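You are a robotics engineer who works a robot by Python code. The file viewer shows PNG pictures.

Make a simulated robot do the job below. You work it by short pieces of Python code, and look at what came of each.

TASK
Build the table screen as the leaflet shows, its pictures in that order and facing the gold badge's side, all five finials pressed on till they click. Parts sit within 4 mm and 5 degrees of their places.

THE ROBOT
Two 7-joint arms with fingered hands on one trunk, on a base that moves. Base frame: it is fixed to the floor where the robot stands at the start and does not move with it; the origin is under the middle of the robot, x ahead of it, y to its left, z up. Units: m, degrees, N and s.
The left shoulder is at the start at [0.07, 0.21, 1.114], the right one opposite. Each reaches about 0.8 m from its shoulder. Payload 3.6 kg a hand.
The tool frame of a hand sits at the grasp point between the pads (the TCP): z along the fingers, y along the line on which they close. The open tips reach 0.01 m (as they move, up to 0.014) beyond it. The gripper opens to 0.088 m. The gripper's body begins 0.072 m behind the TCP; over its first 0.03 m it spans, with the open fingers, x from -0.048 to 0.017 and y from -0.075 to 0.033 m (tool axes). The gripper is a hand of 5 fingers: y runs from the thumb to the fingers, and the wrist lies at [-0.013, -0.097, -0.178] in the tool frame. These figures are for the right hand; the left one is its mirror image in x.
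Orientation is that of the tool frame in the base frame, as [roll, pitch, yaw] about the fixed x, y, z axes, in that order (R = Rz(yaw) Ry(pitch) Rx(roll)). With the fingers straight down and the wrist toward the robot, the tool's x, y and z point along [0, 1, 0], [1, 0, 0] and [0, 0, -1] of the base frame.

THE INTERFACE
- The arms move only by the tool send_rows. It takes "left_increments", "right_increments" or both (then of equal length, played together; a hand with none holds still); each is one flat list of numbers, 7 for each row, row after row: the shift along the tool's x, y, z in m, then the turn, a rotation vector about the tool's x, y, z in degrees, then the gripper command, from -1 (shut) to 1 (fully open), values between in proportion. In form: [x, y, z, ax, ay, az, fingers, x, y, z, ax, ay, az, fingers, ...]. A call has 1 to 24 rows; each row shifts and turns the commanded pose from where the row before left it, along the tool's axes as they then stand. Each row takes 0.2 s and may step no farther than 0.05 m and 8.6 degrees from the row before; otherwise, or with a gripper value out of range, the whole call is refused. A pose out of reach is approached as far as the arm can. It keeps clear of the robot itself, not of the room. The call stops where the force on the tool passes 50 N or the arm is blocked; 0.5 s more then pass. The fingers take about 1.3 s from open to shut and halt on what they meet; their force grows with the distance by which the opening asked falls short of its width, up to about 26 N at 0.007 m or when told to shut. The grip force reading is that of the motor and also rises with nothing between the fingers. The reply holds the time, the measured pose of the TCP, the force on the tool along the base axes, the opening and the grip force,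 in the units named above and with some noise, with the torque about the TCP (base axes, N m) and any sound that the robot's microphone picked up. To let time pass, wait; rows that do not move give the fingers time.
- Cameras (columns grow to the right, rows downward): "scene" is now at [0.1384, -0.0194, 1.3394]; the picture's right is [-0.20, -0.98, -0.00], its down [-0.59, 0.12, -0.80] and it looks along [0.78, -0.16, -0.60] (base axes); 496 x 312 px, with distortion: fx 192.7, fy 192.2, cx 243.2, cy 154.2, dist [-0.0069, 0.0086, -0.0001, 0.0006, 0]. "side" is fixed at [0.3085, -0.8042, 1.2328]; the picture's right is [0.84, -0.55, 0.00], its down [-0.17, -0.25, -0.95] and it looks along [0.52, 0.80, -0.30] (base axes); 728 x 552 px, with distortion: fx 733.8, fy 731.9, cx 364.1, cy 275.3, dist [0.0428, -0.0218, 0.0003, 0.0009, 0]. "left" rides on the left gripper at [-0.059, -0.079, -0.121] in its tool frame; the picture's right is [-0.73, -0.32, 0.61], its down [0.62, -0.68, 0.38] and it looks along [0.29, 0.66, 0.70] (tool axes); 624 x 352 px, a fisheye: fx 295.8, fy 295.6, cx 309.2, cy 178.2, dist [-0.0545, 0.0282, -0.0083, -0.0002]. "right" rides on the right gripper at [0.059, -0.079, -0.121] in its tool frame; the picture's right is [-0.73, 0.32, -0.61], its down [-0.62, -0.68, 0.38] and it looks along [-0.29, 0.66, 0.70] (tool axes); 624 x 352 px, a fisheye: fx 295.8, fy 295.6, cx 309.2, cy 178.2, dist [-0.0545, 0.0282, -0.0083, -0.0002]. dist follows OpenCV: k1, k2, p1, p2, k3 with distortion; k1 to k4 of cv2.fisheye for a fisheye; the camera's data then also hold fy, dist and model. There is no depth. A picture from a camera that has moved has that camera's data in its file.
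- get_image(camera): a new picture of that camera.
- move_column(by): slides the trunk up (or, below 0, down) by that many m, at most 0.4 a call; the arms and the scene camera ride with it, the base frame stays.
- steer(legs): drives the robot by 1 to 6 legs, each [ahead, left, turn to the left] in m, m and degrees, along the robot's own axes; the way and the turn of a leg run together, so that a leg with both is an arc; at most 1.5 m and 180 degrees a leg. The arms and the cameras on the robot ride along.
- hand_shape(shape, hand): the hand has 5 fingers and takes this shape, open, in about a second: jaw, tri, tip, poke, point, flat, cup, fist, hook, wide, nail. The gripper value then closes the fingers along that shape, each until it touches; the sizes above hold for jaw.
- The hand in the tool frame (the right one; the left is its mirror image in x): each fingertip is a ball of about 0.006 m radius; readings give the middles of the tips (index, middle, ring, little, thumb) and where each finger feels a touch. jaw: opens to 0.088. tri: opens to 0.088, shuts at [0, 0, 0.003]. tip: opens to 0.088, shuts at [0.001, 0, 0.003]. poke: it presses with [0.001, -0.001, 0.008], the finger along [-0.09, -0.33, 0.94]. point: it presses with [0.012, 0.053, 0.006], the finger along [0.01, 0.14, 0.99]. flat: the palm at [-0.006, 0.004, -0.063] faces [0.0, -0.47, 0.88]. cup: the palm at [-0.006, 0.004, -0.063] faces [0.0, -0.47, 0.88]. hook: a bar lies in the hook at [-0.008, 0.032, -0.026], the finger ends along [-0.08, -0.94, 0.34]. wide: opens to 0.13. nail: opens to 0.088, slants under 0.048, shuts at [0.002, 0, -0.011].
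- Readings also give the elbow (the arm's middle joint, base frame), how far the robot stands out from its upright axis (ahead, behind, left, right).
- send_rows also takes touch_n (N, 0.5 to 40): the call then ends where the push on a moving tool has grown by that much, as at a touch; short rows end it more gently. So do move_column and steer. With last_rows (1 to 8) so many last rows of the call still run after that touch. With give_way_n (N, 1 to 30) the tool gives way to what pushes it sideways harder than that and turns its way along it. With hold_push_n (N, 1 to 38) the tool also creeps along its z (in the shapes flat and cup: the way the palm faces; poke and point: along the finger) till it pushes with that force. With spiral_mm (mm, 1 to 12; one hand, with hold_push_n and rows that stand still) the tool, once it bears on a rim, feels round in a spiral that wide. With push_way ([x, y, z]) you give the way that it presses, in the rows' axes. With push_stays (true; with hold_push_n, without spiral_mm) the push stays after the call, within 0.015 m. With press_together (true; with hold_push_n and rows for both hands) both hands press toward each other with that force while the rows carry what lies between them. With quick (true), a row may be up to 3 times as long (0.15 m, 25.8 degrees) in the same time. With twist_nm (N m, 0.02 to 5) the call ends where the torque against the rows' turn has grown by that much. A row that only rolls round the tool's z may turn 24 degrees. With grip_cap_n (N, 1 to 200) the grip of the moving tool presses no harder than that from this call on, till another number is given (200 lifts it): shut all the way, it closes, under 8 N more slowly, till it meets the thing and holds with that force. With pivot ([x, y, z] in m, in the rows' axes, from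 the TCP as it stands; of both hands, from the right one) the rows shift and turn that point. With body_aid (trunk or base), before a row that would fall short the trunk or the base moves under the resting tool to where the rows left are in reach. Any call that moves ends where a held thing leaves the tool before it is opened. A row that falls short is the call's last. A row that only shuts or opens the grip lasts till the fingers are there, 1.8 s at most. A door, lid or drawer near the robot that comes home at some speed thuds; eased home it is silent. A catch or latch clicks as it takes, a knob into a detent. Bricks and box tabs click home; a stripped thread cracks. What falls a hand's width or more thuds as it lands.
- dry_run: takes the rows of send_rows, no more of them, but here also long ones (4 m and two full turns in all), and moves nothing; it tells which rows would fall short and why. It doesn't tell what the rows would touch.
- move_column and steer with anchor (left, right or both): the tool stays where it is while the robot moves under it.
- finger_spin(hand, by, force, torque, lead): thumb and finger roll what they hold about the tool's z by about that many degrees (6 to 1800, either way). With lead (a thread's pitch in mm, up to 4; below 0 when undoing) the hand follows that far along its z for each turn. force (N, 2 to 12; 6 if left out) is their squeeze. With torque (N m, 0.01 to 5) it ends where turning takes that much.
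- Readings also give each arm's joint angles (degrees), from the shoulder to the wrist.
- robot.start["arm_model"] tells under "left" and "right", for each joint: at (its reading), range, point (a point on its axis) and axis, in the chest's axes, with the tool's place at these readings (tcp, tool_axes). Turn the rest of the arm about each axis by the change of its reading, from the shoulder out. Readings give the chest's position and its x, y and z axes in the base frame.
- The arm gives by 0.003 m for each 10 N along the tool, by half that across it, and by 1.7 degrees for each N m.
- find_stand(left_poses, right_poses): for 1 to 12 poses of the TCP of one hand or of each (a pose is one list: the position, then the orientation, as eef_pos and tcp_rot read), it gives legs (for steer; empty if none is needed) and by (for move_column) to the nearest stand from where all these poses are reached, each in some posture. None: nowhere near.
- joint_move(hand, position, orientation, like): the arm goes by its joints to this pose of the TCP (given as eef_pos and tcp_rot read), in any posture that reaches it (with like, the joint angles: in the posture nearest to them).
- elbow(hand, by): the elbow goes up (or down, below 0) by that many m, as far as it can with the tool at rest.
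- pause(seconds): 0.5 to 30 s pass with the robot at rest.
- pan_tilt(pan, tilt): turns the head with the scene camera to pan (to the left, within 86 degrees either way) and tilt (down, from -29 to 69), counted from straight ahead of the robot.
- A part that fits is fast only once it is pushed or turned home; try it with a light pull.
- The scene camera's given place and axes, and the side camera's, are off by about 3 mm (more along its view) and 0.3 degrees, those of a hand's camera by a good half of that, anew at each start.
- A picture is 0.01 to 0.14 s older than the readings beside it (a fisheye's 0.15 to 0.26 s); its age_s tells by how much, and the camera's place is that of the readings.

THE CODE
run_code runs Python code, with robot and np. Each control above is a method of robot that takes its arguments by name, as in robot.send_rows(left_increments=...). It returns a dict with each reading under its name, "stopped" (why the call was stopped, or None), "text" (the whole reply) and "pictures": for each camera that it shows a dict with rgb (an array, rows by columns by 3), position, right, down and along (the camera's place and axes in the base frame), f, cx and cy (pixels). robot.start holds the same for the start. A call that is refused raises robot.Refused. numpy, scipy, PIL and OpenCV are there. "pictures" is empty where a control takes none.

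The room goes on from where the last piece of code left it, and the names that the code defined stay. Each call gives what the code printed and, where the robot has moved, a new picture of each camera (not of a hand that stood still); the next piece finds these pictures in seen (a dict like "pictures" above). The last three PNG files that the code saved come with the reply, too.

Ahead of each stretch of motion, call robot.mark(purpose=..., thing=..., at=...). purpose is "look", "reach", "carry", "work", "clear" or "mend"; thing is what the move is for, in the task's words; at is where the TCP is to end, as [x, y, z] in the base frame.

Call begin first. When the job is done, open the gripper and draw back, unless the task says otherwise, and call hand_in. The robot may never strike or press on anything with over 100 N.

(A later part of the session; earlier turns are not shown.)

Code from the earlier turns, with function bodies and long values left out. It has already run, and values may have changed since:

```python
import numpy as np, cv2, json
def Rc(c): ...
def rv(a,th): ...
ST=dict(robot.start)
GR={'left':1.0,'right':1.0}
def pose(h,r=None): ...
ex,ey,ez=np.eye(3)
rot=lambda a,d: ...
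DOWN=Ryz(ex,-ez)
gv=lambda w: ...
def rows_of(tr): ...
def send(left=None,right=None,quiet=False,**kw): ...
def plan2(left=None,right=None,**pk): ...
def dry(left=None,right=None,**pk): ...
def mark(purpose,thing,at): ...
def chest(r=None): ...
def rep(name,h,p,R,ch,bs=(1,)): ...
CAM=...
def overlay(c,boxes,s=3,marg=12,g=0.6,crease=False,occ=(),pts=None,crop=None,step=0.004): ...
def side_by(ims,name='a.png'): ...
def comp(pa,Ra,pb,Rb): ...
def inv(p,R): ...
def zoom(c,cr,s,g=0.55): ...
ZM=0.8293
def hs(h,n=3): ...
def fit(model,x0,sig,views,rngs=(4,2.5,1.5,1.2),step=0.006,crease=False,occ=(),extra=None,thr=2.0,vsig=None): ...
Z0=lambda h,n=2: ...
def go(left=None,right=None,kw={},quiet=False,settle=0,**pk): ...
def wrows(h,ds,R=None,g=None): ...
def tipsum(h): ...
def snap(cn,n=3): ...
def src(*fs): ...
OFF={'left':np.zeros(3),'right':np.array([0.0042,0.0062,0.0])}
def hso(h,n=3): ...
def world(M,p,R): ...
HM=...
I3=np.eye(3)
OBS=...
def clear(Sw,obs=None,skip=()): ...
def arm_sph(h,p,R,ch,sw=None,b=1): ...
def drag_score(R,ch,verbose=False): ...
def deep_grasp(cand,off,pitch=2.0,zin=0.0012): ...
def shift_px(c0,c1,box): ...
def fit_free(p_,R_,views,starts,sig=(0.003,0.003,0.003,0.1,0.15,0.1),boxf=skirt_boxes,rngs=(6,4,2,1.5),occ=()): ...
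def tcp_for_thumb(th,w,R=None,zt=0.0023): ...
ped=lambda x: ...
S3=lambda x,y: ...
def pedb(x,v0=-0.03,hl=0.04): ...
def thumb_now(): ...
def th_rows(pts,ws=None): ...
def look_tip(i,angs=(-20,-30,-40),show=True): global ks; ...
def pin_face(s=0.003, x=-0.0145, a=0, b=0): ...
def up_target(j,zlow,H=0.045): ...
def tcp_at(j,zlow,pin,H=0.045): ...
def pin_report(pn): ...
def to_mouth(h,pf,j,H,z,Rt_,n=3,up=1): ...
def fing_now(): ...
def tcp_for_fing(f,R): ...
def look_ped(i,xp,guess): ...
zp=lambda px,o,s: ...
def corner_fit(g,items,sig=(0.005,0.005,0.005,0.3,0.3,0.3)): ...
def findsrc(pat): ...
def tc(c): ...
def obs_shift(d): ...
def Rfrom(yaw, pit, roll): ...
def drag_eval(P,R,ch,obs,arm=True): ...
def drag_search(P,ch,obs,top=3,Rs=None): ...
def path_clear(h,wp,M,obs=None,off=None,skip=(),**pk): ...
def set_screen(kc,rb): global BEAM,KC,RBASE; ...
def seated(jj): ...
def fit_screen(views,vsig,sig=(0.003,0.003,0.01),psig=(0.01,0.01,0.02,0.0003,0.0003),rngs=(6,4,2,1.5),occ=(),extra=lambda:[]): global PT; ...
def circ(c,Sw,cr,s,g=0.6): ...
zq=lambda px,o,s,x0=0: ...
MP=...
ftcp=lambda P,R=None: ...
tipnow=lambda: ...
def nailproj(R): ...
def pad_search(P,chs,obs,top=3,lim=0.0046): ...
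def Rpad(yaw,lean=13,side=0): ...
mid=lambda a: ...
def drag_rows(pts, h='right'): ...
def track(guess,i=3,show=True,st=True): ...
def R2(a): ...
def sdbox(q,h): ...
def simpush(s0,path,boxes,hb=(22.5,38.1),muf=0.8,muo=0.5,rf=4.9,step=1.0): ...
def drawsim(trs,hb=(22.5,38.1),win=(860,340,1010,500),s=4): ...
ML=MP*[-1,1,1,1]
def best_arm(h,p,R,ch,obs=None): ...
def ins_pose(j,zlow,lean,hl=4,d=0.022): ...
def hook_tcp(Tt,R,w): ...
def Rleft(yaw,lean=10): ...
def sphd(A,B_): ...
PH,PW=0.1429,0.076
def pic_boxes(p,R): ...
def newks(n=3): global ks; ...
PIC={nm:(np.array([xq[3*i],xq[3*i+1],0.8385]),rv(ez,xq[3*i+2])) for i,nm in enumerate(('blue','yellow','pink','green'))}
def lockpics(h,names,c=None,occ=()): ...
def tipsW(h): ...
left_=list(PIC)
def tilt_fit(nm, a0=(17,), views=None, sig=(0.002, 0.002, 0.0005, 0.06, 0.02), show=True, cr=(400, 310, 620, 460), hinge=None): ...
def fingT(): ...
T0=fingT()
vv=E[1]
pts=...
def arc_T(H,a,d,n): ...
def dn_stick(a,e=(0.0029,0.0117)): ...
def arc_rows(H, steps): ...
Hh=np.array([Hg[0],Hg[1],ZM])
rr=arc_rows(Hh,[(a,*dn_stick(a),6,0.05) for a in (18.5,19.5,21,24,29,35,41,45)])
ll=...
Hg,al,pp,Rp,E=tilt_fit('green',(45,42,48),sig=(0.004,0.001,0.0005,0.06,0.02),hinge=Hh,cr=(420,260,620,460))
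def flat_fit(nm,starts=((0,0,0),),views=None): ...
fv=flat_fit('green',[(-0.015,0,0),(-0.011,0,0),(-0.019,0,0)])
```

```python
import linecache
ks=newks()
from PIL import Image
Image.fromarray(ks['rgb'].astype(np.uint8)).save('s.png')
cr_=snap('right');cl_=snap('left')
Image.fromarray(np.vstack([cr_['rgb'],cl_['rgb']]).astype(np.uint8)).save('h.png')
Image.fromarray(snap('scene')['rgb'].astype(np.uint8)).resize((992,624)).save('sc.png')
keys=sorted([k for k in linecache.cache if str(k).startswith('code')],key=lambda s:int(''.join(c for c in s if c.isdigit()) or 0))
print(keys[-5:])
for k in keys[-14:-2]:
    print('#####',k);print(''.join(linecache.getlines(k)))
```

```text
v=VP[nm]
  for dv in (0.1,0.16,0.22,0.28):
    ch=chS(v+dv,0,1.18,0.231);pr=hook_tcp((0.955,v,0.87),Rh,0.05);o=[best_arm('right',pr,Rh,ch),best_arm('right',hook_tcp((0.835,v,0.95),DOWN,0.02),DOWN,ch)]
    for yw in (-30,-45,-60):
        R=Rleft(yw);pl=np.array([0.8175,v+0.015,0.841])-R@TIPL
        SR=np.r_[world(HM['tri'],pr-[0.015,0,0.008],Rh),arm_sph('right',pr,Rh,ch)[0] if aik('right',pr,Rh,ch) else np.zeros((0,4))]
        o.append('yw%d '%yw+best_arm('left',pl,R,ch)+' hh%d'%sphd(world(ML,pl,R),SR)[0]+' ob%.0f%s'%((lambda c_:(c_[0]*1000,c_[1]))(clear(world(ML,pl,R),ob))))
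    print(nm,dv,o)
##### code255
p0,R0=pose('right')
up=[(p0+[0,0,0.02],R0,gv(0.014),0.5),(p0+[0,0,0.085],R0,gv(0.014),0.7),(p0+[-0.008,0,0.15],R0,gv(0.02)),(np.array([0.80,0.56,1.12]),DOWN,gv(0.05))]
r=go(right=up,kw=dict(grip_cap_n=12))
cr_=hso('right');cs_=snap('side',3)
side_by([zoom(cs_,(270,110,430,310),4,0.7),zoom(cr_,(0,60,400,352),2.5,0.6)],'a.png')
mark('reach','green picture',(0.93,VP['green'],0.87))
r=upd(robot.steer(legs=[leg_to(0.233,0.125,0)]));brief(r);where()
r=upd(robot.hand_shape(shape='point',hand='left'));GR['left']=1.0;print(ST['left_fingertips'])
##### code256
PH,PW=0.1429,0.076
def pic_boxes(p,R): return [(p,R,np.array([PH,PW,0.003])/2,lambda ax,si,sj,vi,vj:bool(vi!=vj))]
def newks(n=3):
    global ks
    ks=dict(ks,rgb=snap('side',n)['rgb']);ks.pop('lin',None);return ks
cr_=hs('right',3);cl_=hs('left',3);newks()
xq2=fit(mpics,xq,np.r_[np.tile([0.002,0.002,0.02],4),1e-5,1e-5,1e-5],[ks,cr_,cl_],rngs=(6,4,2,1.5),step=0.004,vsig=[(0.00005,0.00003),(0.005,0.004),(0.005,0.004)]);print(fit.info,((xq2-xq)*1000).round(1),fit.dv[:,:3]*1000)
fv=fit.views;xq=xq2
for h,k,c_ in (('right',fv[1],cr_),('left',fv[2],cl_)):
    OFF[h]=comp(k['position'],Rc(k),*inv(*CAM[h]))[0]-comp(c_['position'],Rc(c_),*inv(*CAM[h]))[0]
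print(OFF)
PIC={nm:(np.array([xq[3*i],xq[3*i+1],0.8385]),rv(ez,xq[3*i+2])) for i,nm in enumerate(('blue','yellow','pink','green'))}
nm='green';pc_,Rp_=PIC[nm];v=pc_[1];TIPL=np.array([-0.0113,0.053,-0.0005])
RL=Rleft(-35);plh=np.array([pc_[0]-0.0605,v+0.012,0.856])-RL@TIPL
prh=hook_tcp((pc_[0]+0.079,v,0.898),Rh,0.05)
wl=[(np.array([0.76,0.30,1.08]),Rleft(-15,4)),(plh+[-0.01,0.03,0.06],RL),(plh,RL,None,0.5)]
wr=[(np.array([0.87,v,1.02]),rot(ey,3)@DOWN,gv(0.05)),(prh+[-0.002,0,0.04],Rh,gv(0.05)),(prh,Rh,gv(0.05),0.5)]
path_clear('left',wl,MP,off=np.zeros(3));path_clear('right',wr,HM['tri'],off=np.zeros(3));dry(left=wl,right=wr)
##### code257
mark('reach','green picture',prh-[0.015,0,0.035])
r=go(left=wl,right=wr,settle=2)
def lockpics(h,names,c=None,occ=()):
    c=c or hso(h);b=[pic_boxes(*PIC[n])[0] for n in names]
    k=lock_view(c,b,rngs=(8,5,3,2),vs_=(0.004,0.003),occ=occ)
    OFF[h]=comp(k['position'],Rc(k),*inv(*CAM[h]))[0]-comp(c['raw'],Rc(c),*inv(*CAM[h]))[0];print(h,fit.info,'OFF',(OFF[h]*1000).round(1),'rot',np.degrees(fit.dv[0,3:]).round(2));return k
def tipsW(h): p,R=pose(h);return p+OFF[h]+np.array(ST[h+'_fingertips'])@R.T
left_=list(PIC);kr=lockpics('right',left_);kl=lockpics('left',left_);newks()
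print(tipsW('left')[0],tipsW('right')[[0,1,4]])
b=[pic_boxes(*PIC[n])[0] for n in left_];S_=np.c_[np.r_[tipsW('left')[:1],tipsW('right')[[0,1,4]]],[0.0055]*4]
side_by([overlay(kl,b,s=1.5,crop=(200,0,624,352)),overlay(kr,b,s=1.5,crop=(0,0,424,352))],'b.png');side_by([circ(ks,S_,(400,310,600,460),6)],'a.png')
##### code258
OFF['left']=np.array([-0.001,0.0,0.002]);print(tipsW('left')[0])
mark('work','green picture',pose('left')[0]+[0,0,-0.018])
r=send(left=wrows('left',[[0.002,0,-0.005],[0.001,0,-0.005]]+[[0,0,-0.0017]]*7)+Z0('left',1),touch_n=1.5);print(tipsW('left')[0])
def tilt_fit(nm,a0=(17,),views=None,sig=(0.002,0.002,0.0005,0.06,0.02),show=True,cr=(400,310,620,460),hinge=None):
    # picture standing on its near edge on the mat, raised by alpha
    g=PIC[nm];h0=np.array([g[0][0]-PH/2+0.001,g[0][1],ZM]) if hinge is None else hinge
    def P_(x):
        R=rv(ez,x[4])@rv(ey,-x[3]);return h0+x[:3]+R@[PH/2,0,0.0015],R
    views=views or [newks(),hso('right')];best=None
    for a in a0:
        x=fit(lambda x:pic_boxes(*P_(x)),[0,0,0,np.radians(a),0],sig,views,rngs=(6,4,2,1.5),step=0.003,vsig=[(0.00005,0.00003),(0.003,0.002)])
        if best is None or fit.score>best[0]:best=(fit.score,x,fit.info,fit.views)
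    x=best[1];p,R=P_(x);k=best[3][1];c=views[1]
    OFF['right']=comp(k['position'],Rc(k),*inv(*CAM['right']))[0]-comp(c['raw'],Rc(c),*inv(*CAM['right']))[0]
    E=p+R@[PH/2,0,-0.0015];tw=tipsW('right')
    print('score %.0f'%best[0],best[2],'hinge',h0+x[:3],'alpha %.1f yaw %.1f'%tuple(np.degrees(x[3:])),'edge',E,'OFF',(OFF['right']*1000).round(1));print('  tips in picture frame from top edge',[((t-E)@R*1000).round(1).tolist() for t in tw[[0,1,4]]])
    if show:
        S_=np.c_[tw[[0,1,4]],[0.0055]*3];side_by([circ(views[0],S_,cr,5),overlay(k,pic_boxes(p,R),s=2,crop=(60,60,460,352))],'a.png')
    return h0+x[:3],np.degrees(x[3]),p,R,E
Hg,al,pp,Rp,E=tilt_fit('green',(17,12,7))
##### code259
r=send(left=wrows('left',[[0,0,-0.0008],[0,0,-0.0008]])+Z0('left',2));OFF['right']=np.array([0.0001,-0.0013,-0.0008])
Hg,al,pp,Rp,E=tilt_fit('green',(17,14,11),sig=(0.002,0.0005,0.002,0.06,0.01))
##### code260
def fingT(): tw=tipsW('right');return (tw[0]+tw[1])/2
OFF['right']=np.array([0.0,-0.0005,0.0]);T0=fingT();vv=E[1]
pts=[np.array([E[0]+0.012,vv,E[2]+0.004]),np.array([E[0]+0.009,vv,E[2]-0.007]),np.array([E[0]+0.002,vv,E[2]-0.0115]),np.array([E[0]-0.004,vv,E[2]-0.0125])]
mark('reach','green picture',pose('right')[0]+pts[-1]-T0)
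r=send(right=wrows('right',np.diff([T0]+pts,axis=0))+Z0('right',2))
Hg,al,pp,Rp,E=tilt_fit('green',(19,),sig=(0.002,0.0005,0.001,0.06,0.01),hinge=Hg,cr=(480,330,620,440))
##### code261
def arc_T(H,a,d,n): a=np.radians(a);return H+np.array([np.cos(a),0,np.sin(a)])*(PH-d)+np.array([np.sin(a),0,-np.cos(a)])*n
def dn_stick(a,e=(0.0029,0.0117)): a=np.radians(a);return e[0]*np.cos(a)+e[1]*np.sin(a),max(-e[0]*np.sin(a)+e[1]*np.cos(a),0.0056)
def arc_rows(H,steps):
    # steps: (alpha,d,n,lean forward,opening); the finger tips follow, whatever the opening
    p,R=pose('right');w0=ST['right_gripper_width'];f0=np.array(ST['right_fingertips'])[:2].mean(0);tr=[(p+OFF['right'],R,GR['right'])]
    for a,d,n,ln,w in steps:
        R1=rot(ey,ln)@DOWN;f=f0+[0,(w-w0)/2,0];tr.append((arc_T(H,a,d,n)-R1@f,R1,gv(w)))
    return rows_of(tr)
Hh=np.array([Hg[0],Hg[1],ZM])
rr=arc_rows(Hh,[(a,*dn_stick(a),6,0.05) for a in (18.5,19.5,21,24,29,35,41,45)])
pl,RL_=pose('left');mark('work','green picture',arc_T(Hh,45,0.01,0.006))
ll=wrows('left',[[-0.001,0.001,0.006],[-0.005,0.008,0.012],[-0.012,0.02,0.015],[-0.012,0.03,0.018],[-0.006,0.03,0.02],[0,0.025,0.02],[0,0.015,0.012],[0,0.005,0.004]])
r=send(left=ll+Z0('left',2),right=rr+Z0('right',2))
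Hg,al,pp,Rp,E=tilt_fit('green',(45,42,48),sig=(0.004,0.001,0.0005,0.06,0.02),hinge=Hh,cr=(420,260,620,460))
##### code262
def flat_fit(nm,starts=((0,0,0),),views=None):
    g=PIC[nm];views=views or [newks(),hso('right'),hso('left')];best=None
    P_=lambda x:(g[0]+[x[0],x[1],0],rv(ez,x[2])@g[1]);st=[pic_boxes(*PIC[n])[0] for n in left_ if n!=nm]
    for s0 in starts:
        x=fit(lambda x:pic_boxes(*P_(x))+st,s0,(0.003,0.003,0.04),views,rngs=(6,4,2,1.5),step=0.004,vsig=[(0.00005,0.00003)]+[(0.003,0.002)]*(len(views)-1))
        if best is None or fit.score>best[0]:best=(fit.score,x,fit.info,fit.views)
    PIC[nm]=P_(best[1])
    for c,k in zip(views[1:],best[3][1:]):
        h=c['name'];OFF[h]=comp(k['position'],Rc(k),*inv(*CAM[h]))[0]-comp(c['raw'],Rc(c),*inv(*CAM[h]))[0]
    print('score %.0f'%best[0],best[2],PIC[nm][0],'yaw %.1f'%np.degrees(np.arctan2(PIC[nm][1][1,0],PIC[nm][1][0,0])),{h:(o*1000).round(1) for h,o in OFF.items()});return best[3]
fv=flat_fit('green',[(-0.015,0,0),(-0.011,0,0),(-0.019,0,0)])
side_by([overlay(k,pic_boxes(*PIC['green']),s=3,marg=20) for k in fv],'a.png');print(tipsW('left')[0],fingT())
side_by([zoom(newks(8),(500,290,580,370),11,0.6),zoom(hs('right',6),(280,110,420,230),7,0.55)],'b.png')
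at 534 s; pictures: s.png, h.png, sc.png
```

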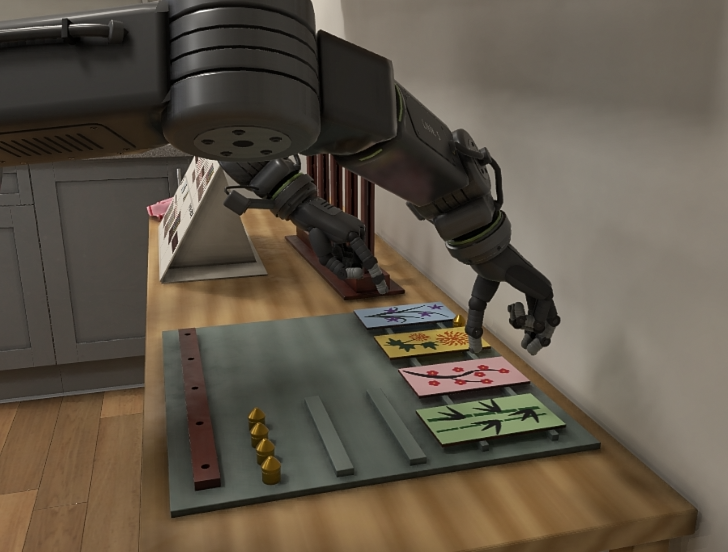

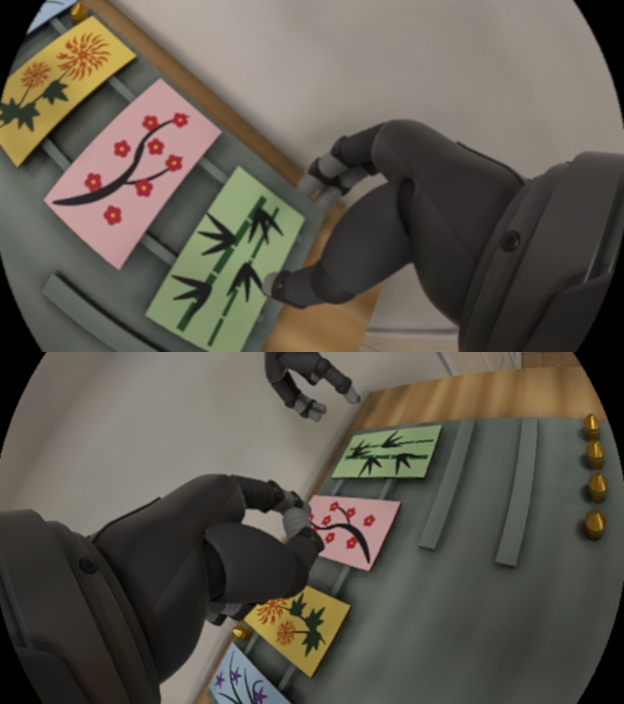

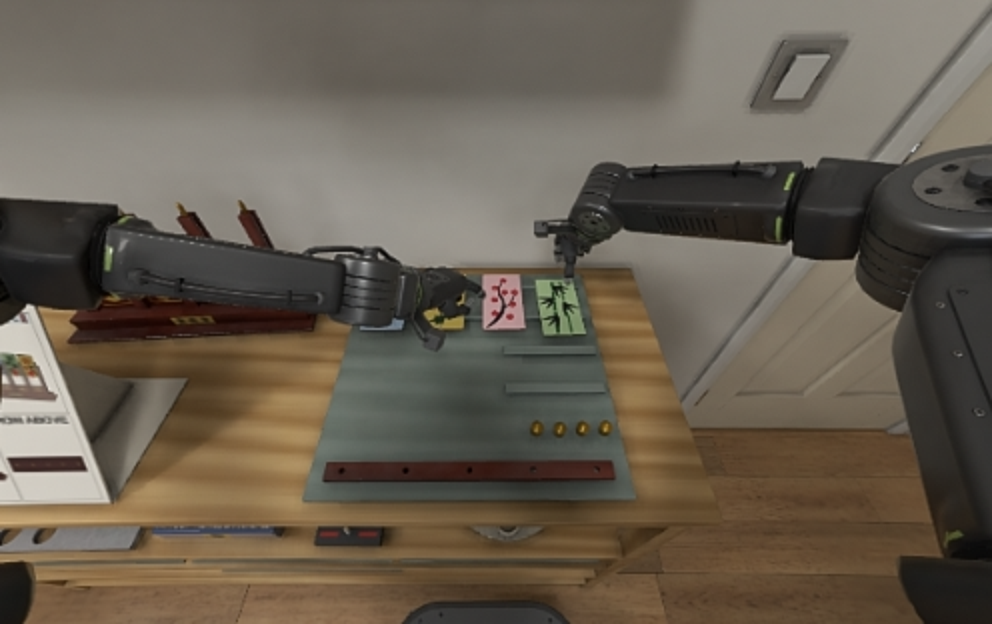

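```python
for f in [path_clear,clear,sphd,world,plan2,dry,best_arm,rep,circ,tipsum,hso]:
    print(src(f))
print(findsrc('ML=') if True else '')
print(np.array(ST['left_fingertips']));print(ML.shape,MP.shape);print(np.round(ML*1000,1))
print([o[-1] if isinstance(o[-1],str) else o[0] for o in OBS] if isinstance(OBS,list) else list(OBS))
```

```text
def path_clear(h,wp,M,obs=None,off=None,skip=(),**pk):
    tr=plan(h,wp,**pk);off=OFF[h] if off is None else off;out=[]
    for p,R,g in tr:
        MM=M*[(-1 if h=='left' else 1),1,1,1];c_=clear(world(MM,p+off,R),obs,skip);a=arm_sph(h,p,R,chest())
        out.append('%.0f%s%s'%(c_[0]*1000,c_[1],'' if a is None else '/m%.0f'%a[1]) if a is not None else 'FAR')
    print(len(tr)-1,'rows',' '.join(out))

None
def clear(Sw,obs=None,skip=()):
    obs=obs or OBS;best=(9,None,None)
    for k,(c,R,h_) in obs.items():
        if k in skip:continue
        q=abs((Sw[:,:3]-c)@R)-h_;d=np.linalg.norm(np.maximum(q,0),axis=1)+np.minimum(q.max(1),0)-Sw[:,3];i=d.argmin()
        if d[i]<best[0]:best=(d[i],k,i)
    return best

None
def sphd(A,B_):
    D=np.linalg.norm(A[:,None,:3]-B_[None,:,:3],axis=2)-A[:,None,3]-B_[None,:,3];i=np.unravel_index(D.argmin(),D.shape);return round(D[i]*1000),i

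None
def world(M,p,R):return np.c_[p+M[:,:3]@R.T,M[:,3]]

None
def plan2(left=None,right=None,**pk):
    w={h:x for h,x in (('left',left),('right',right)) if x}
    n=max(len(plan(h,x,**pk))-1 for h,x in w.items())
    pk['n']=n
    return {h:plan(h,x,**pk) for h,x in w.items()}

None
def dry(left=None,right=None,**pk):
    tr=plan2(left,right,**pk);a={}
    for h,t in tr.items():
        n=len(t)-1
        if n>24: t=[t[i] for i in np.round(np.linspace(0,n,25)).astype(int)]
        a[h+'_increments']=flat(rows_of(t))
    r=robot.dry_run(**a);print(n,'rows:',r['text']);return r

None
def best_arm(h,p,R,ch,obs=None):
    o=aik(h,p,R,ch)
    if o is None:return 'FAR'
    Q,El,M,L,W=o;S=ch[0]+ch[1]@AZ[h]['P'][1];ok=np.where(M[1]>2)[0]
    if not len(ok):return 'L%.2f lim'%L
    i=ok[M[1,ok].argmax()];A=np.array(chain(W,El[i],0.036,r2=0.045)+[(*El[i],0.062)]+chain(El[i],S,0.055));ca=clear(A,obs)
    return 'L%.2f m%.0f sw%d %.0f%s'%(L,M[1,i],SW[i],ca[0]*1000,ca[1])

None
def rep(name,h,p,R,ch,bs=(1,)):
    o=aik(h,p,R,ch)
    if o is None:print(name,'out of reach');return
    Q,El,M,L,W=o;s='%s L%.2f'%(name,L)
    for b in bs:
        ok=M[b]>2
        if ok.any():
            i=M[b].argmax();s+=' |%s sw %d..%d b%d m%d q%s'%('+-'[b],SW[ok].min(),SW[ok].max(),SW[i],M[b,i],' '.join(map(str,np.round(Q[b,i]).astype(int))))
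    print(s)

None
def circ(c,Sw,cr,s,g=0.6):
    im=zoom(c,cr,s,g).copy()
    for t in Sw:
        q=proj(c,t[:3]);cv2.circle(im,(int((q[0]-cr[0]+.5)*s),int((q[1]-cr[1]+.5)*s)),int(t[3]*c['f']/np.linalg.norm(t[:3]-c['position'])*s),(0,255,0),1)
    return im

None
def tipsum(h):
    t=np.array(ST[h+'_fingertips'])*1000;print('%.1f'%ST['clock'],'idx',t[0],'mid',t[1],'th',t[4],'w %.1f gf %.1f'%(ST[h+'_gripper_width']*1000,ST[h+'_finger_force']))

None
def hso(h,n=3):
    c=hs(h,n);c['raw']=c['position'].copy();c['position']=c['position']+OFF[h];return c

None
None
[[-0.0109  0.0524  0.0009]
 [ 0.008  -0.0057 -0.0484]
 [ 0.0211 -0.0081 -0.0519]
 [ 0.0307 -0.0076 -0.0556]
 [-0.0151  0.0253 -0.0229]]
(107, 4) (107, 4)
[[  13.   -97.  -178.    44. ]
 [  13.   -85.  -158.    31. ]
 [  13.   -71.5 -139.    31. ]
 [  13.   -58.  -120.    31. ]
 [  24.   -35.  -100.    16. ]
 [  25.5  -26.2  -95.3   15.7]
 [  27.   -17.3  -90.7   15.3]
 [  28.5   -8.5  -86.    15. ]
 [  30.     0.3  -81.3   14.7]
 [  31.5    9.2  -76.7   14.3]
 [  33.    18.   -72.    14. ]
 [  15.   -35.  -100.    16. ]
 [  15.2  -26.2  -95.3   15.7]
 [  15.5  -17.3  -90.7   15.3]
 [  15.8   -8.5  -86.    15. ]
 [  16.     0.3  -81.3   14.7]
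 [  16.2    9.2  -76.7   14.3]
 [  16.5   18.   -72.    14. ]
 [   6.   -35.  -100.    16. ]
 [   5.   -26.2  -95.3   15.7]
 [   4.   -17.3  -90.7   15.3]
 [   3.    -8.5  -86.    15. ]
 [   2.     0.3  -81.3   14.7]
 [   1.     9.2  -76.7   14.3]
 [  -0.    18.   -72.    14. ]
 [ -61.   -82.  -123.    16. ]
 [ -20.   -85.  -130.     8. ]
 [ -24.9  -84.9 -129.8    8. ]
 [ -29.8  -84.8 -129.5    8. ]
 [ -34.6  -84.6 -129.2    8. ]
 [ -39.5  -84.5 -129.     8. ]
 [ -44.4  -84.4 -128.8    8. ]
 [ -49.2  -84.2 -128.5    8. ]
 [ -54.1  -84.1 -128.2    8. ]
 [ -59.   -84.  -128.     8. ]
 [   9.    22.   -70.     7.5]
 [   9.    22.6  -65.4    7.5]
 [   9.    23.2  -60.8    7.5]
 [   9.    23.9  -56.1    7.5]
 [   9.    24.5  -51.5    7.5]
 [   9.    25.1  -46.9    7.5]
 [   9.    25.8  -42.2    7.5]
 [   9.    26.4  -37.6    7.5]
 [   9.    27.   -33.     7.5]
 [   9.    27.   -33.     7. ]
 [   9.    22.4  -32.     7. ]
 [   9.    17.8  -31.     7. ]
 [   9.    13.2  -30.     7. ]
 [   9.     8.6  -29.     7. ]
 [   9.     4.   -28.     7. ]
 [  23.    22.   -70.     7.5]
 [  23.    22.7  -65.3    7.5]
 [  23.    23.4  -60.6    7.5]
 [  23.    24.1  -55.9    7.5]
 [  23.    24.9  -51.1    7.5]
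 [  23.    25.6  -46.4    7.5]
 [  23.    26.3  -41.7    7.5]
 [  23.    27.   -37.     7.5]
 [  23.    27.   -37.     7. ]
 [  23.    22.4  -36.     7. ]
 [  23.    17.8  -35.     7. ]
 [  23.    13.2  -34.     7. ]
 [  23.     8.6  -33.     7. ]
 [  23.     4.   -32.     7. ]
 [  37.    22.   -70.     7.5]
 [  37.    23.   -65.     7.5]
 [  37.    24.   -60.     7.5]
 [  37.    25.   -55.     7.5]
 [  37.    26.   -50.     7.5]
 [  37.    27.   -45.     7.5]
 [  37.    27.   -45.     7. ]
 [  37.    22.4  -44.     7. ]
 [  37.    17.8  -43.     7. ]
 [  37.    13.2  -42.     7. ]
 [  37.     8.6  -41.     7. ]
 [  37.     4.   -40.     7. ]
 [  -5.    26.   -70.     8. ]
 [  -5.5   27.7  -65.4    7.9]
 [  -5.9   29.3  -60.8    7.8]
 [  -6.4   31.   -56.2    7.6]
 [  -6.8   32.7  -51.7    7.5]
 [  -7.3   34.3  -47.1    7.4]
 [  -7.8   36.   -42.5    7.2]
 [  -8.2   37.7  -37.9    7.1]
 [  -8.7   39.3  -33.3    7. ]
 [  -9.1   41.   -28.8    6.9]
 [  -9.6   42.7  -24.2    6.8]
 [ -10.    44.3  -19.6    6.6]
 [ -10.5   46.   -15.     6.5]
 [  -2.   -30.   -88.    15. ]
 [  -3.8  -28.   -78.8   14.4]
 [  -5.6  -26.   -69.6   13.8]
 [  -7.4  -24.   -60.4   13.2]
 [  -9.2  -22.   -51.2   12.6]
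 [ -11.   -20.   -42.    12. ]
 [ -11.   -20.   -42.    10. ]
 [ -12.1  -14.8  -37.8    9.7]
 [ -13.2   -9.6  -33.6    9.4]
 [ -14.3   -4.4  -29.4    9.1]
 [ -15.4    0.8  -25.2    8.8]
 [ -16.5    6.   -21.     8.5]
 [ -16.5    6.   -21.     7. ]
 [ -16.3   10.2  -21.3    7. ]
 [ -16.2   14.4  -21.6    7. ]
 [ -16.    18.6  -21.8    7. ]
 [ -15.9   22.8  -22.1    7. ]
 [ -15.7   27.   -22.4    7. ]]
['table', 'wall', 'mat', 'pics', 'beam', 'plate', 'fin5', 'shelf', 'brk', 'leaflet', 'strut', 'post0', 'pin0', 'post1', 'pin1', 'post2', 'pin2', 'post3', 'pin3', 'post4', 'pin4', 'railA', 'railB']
at 534 s; pictures: none, as the robot has not moved
```

```python
print(np.round(ML[-12:]*1000,1)); print(np.allclose(ML[:,1:],MP[:,1:]),np.allclose(ML[:,0],-MP[:,0]))
print(pose('left'),pose('right'),chest())
v=PIC['green'][0][1];H=np.array([0.807,v,ZM])
TIPL=np.array([-0.011,0.0525,0.0005])
ob={k:o for k,o in OBS.items() if k not in('pics','mat','table','railA','railB')}
ob['ped']=(np.array([0.760,0.012,0.833]),I3,np.array([0.009,0.083,0.004]))
ch=chest()
for yw,ln,dv in ((-35,10,0.0),(-35,7,0.0),(-35,7,0.012),(-45,7,0.0),(-25,7,0.0),(-15,7,0)):
    R=Rleft(yw,ln);pl=np.array([H[0]-0.0075,v+dv,0.835])-R@TIPL;SL=world(ML,pl,R)
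    AL=arm_sph('left',pl,R,ch)[0]
    o=[]
    for a,d,n,l_,w in [(19,*dn_stick(19),6,.05),(35,*dn_stick(35),6,.05),(48,*dn_stick(48),6,.05),(60,.016,.0056,4,.04),(70,.02,.0056,2,.032),(84,.022,.0056,0,.022)]:
        R1=rot(ey,l_)@DOWN;pr=hook_tcp(arc_T(H,a,d,n),R1,w);SR=world(HM['tri'],pr,R1);AR=arm_sph('right',pr,R1,ch)[0]
        Rp=rv(ey,-np.radians(a));pb={'pic':(H+Rp@[PH/2,0,0.0015],Rp,np.array([PH,PW,0.003])/2)}
        o.append('a%d hh%d arm%d pic%.0f'%(a,sphd(SL,SR)[0],sphd(np.r_[SL,AL],np.r_[SR,AR])[0],clear(SL[np.linalg.norm(SL[:,:3]-(pl+R@TIPL),axis=1)>0.015],pb)[0]*1000))
    c_=clear(SL,ob);print(yw,ln,dv,best_arm('left',pl,R,ch),'ob %.0f %s'%(c_[0]*1000,c_[1]),o)
```

```text
[[-11.  -20.  -42.   10. ]
 [-12.1 -14.8 -37.8   9.7]
 [-13.2  -9.6 -33.6   9.4]
 [-14.3  -4.4 -29.4   9.1]
 [-15.4   0.8 -25.2   8.8]
 [-16.5   6.  -21.    8.5]
 [-16.5   6.  -21.    7. ]
 [-16.3  10.2 -21.3   7. ]
 [-16.2  14.4 -21.6   7. ]
 [-16.   18.6 -21.8   7. ]
 [-15.9  22.8 -22.1   7. ]
 [-15.7  27.  -22.4   7. ]]
True True
(array([0.7469, 0.1629, 0.939 ]), array([[ 0.5721,  0.8074,  0.1438],
       [ 0.8202, -0.5633, -0.1003],
       [ 0.    ,  0.1754, -0.9845]])) (array([ 0.8731, -0.0196,  0.9249]), array([[-0.0017,  0.9947, -0.1028],
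       [ 1.    ,  0.0014, -0.0037],
       [-0.0035, -0.1028, -0.9947]])) (array([0.2395, 0.1244, 1.1723]), array([[ 1.    ,  0.0034,  0.0034],
       [-0.0034,  1.    ,  0.    ],
       [-0.0034, -0.    ,  1.    ]]))
-35 10 0.0 L0.47 m35 sw95 119mat ob 3 ped ['a19 hh85 arm85 pic15', 'a35 hh87 arm87 pic15', 'a48 hh79 arm79 pic15', 'a60 hh71 arm71 pic13', 'a70 hh64 arm64 pic11', 'a84 hh57 arm57 pic7']
-35 7 0.0 L0.47 m34 sw95 128mat ob 5 ped ['a19 hh82 arm82 pic15', 'a35 hh83 arm83 pic15', 'a48 hh74 arm74 pic15', 'a60 hh67 arm67 pic13', 'a70 hh59 arm59 pic11', 'a84 hh53 arm53 pic7']
-35 7 0.012 L0.47 m35 sw100 128mat ob 5 ped ['a19 hh82 arm82 pic15', 'a35 hh89 arm89 pic15', 'a48 hh81 arm81 pic15', 'a60 hh72 arm72 pic13', 'a70 hh65 arm65 pic11', 'a84 hh59 arm59 pic7']
-45 7 0.0 L0.48 m38 sw85 128mat ob 5 ped ['a19 hh77 arm77 pic15', 'a35 hh75 arm75 pic15', 'a48 hh70 arm70 pic14', 'a60 hh64 arm64 pic12', 'a70 hh58 arm58 pic9', 'a84 hh55 arm55 pic2']
-25 7 0.0 L0.47 m28 sw105 128mat ob 5 ped ['a19 hh87 arm87 pic16', 'a35 hh88 arm88 pic16', 'a48 hh79 arm79 pic15', 'a60 hh69 arm69 pic14', 'a70 hh60 arm60 pic11', 'a84 hh53 arm53 pic7']
-15 7 0 L0.48 m22 sw110 128mat ob 5 ped ['a19 hh92 arm92 pic16', 'a35 hh89 arm89 pic16', 'a48 hh81 arm81 pic16', 'a60 hh70 arm70 pic14', 'a70 hh61 arm61 pic12', 'a84 hh52 arm52 pic8']
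at 534 s; pictures: none, as the robot has not moved
```

```python
pc_,Rp_=PIC['green'];v=pc_[1]
for uu,al_,zz in ((0.7902,10.6,0),(0.807,18.8,0)):
  H=np.array([uu,v,ZM]);Rp=rv(ey,-np.radians(al_));E=H+Rp@[PH,0,0]
  pb={'pic':(H+Rp@[PH/2,0,0.0015],Rp,np.array([PH,PW,0.003])/2)}
  for ln in (6,10,14,18):
    R1=rot(ey,ln)@DOWN;o=[]
    for dd in ((0.012,0.004),(0.009,-0.007),(-0.004,-0.011)):
        pr=hook_tcp(E+[dd[0],0,dd[1]],R1,0.05);SR=world(HM['tri'],pr,R1);c_=clear(SR,{k:OBS[k] for k in('wall','mat','railB')})
        th=pr+R1@[0,-0.0295,0.0035]
        o.append('%.0f%s th%.0f'%(c_[0]*1000,c_[1],clear(np.array([[*th,0.0055]]),pb)[0]*1000))
    print(al_,ln,o,best_arm('right',pr,R1,ch))
print(np.array(ST['right_fingertips']))
```

```text
10.6 6 ['37railB th10', '26railB th-0', '19railB th-2'] L0.53 m33 sw110 146wall
10.6 10 ['38railB th14', '27railB th4', '19railB th2'] L0.55 m33 sw110 132wall
10.6 14 ['38wall th18', '28railB th8', '19railB th6'] L0.56 m30 sw110 118wall
10.6 18 ['33wall th21', '28railB th11', '20railB th10'] L0.57 m28 sw115 104wall
18.8 6 ['32wall th16', '35wall th7', '40railB th7'] L0.54 m34 sw110 134wall
18.8 10 ['29wall th20', '32wall th10', '41railB th11'] L0.55 m31 sw110 121wall
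18.8 14 ['26wall th23', '29wall th14', '41railB th14'] L0.57 m30 sw115 107wall
18.8 18 ['21wall th27', '24wall th17', '37wall th18'] L0.58 m26 sw115 92wall
[[ 0.0074  0.0305  0.0033]
 [-0.0066  0.03    0.0027]
 [-0.0211 -0.0064 -0.0471]
 [-0.0297 -0.007  -0.0523]
 [ 0.0002 -0.0312  0.003 ]]
at 534 s; pictures: none, as the robot has not moved
```

```python
RL=Rleft(-35,5);Rh=rot(ey,14)@DOWN
def hover_wp(nm,yaw=-35):
    pc_,Rp_=PIC[nm];RL=Rleft(yaw,5)
    plh=pc_+Rp_@[-PH/2+0.006,0.004,0];plh[2]=0.854;far=pc_+Rp_@[PH/2,0,0]
    return plh-RL@TIPL,RL,far
plh,RL,far=hover_wp('green')
prh=hook_tcp((far[0]+0.011,far[1],0.874),Rh,0.05)
wl=[(plh+[-0.004,0.035,0.04],RL),(plh-[-0.001,0,0.002],RL,None,0.5)]
wr=[(prh+[-0.005,0,0.02],Rh,gv(0.05)),(prh,Rh,gv(0.05),0.5)]
path_clear('left',wl,MP,off=np.zeros(3),skip=('pics',));path_clear('right',wr,HM['tri'],off=np.zeros(3),skip=('pics',));dry(left=wl,right=wr)
mark('mend','green picture',prh)
r=go(left=wl,right=wr,settle=2)
kr=lockpics('right',left_);kl=lockpics('left',left_);newks()
print(tipsW('left')[0],tipsW('right')[[0,1,4]])
b=[pic_boxes(*PIC[n])[0] for n in left_];S_=np.c_[np.r_[tipsW('left')[:1],tipsW('right')[[0,1,4]]],[0.0055]*4]
side_by([overlay(kl,b,s=1.5,crop=(200,0,624,352)),overlay(kr,b,s=1.5,crop=(0,0,424,352))],'b.png');side_by([circ(ks,S_,(400,330,600,460),6)],'a.png')
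```

```text
7 rows 123mat/m27 119mat/m28 102mat/m33 84mat/m34 66mat/m34 50mat/m35 35mat/m34 31mat/m34
4 rows 84wall/m28 77wall/m28 47wall/m29 37wall/m29 36wall/m29
7 rows: every row is in reach
left fingertips at the last pose, as now bent (base frame): [[0.756, -0.251, 0.85], [0.734, -0.191, 0.894], [0.742, -0.181, 0.898], [0.75, -0.175, 0.902], [0.736, -0.232, 0.872]]
right fingertips at the last pose, as now bent (base frame): [[0.899, -0.294, 0.874], [0.895, -0.307, 0.873], [0.868, -0.314, 0.931], [0.865, -0.322, 0.936], [0.839, -0.282, 0.889]]
t=535.9 stop=None
 l p=[0.7606 0.0247 0.8479] y=[ 0.817 -0.571  0.085] z=[ 0.074 -0.043 -0.996] F=[0.3 0.5 1. ] w=0.0000 gf=0  el=[0.61 0.35 1.15] q=88 8 -117 90 40 -43 79
 r p=[ 0.9173 -0.0188  0.8845] y=[ 0.971  0.001 -0.24 ] z=[-0.24   0.003 -0.971] F=[ 0.4 -0.6  0.3] w=0.0502 gf=0  el=[ 0.6  -0.15  1.16] q=90 17 -113 50 91 -53 37
 {'left_mean force': [0.55, 0.23, -0.19], 'right_mean force': [-0.14, -0.2, 0.12]}
right [(429, 0.1)] OFF [-0.8  0.7  0. ] rot [-0.13  0.01 -0.06]
left [(151, 0.13)] OFF [-4.3  0.6 -0.1] rot [ 0.02 -0.02 -0.06]
[ 0.7929 -0.0136  0.8513] [[ 0.9453 -0.0107  0.874 ]
 [ 0.945  -0.0247  0.8747]
 [ 0.8855 -0.0179  0.8891]]
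at 536 s; pictures: scene, right, left, side, b.png, a.png
```

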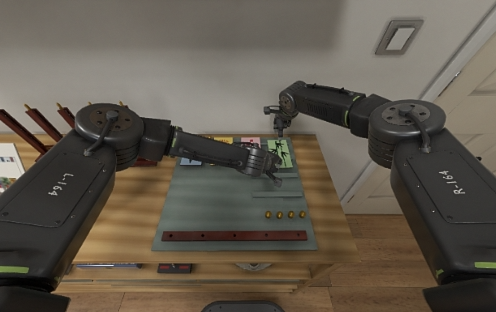

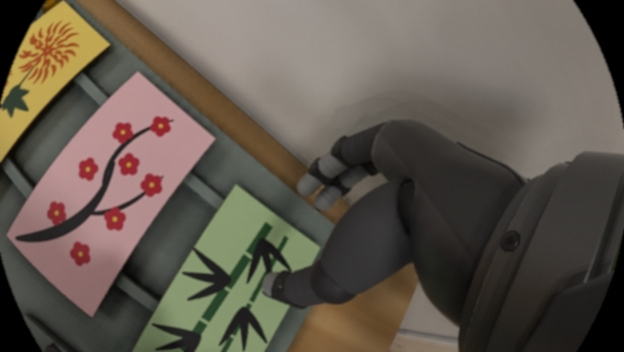

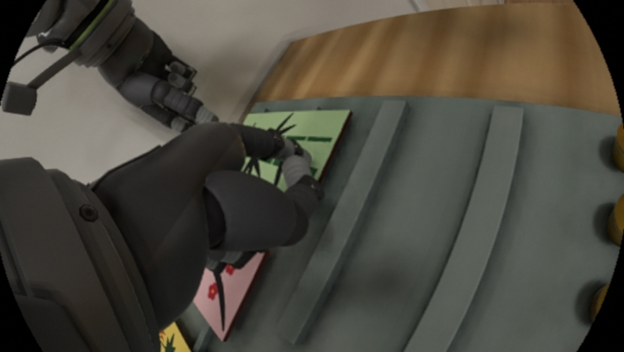

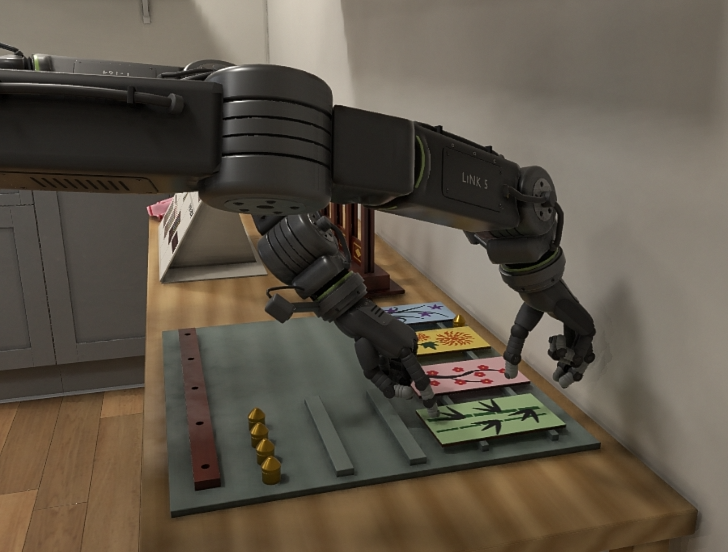

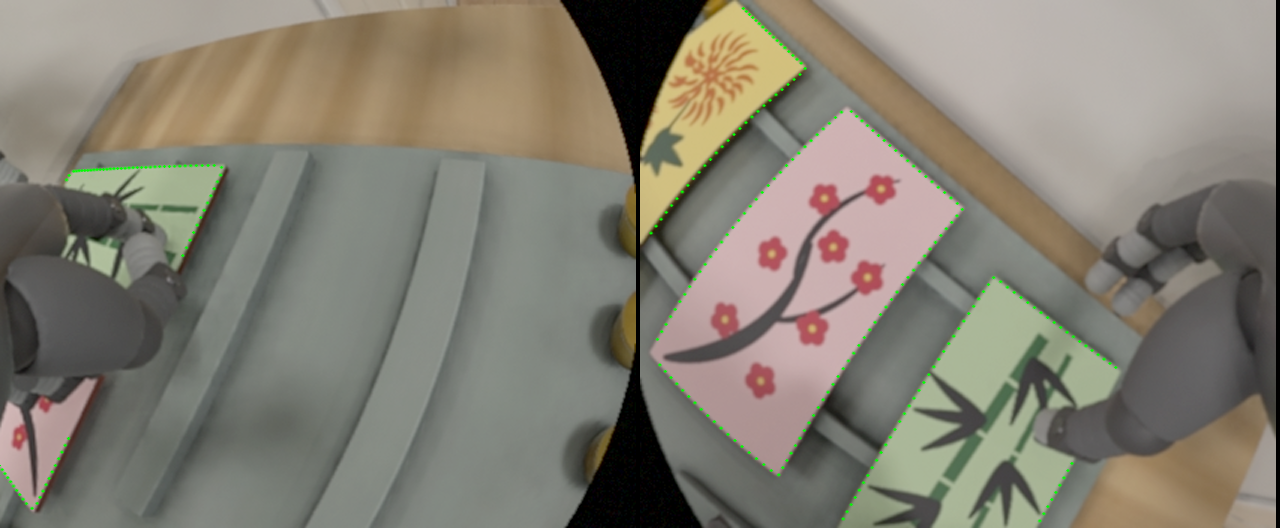

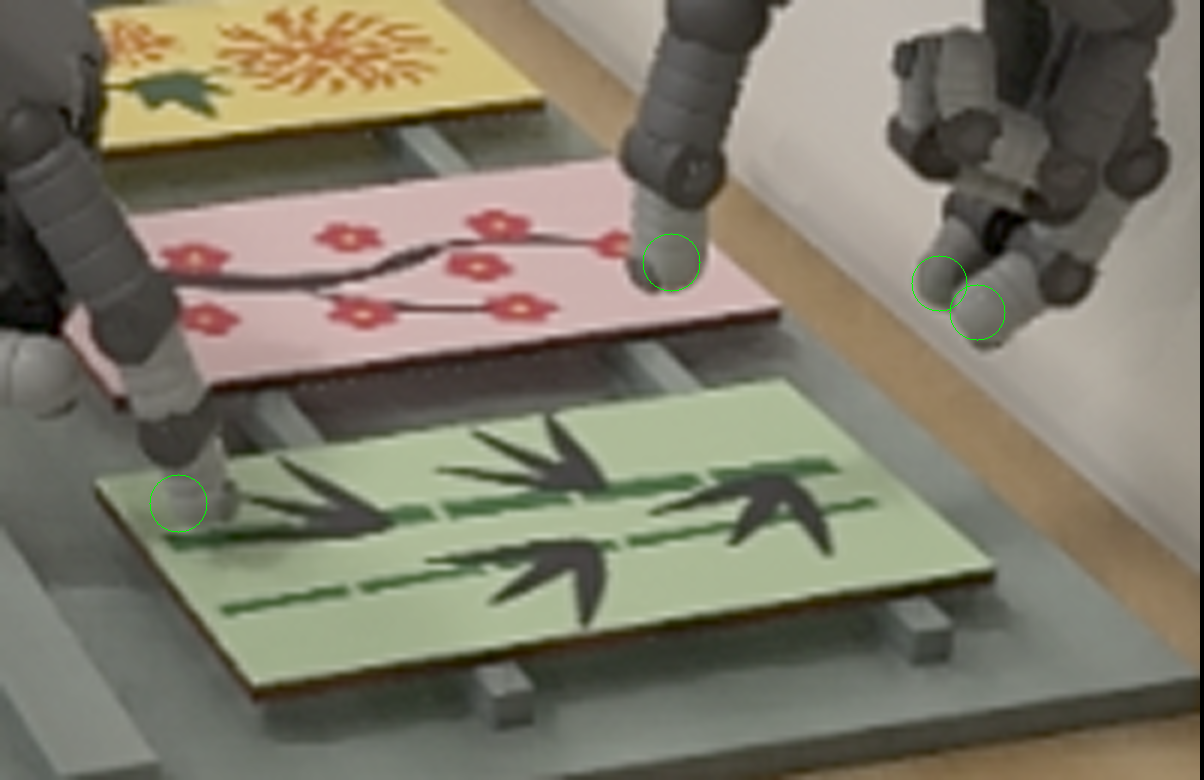

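```python
OFF['left']=OFF['left']+[0.0026,0,0.0008];print(tipsW('left')[0])
T0=fingT();tg=np.array([0.9432,-0.0173,0.8595]);d_=tg-T0
ll=wrows('left',[[0,0,-0.005],[-0.0003,0,-0.0035],[-0.0004,0,-0.0025],[-0.0003,0,-0.0018],[0,0,-0.0012]]);rr=wrows('right',[d_*k for k in (0.15,0.25,0.25,0.2,0.15)])
mark('work','green picture',pose('right')[0]+d_)
r=send(left=ll+Z0('left',2),right=rr+Z0('right',2));print(tipsW('left')[0],fingT())
Hg,al,pp,Rp,E=tilt_fit('green',(10.6,8),sig=(0.002,0.0005,0.002,0.06,0.01))
side_by([circ(ks,np.c_[np.r_[tipsW('left')[:1],tipsW('right')[[0,1,4]]],[0.0055]*4],(400,330,600,460),6)],'b.png')
```

```text
[ 0.7955 -0.0136  0.8521]
t=537.6 stop=None
 l p=[0.7587 0.0249 0.8332] y=[ 0.818 -0.569  0.087] z=[ 0.076 -0.044 -0.996] F=[-0.4  0.5  0.7] w=0.0805 gf=0 x---- el=[0.61 0.35 1.14] q=85 8 -116 89 38 -43 78
 r p=[ 0.9143 -0.0181  0.8682] y=[ 0.971  0.001 -0.239] z=[-0.239  0.003 -0.971] F=[ 0.3 -0.9 -0.2] w=0.0502 gf=0  el=[ 0.61 -0.15  1.15] q=88 16 -113 49 90 -52 38
 {'left_mean force': [-0.04, -0.36, 0.74], 'right_mean force': [-0.04, 0.09, -0.11]}
[ 0.7936 -0.0143  0.8379] [ 0.9421 -0.017   0.8581]
score 156 [(136, 0.25), (72, 0.03)] hinge [ 0.7898 -0.0179  0.831 ] alpha 10.9 yaw 1.1 edge [ 0.9301 -0.0152  0.8581] OFF [-0.8  2.7  2.6]
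  tips in picture frame from top edge [[12.5, 7.0, -0.2], [12.0, -7.0, 0.6], [-43.5, 0.9, 25.9]]
at 538 s; pictures: scene, right, left, side, a.png, b.png
```

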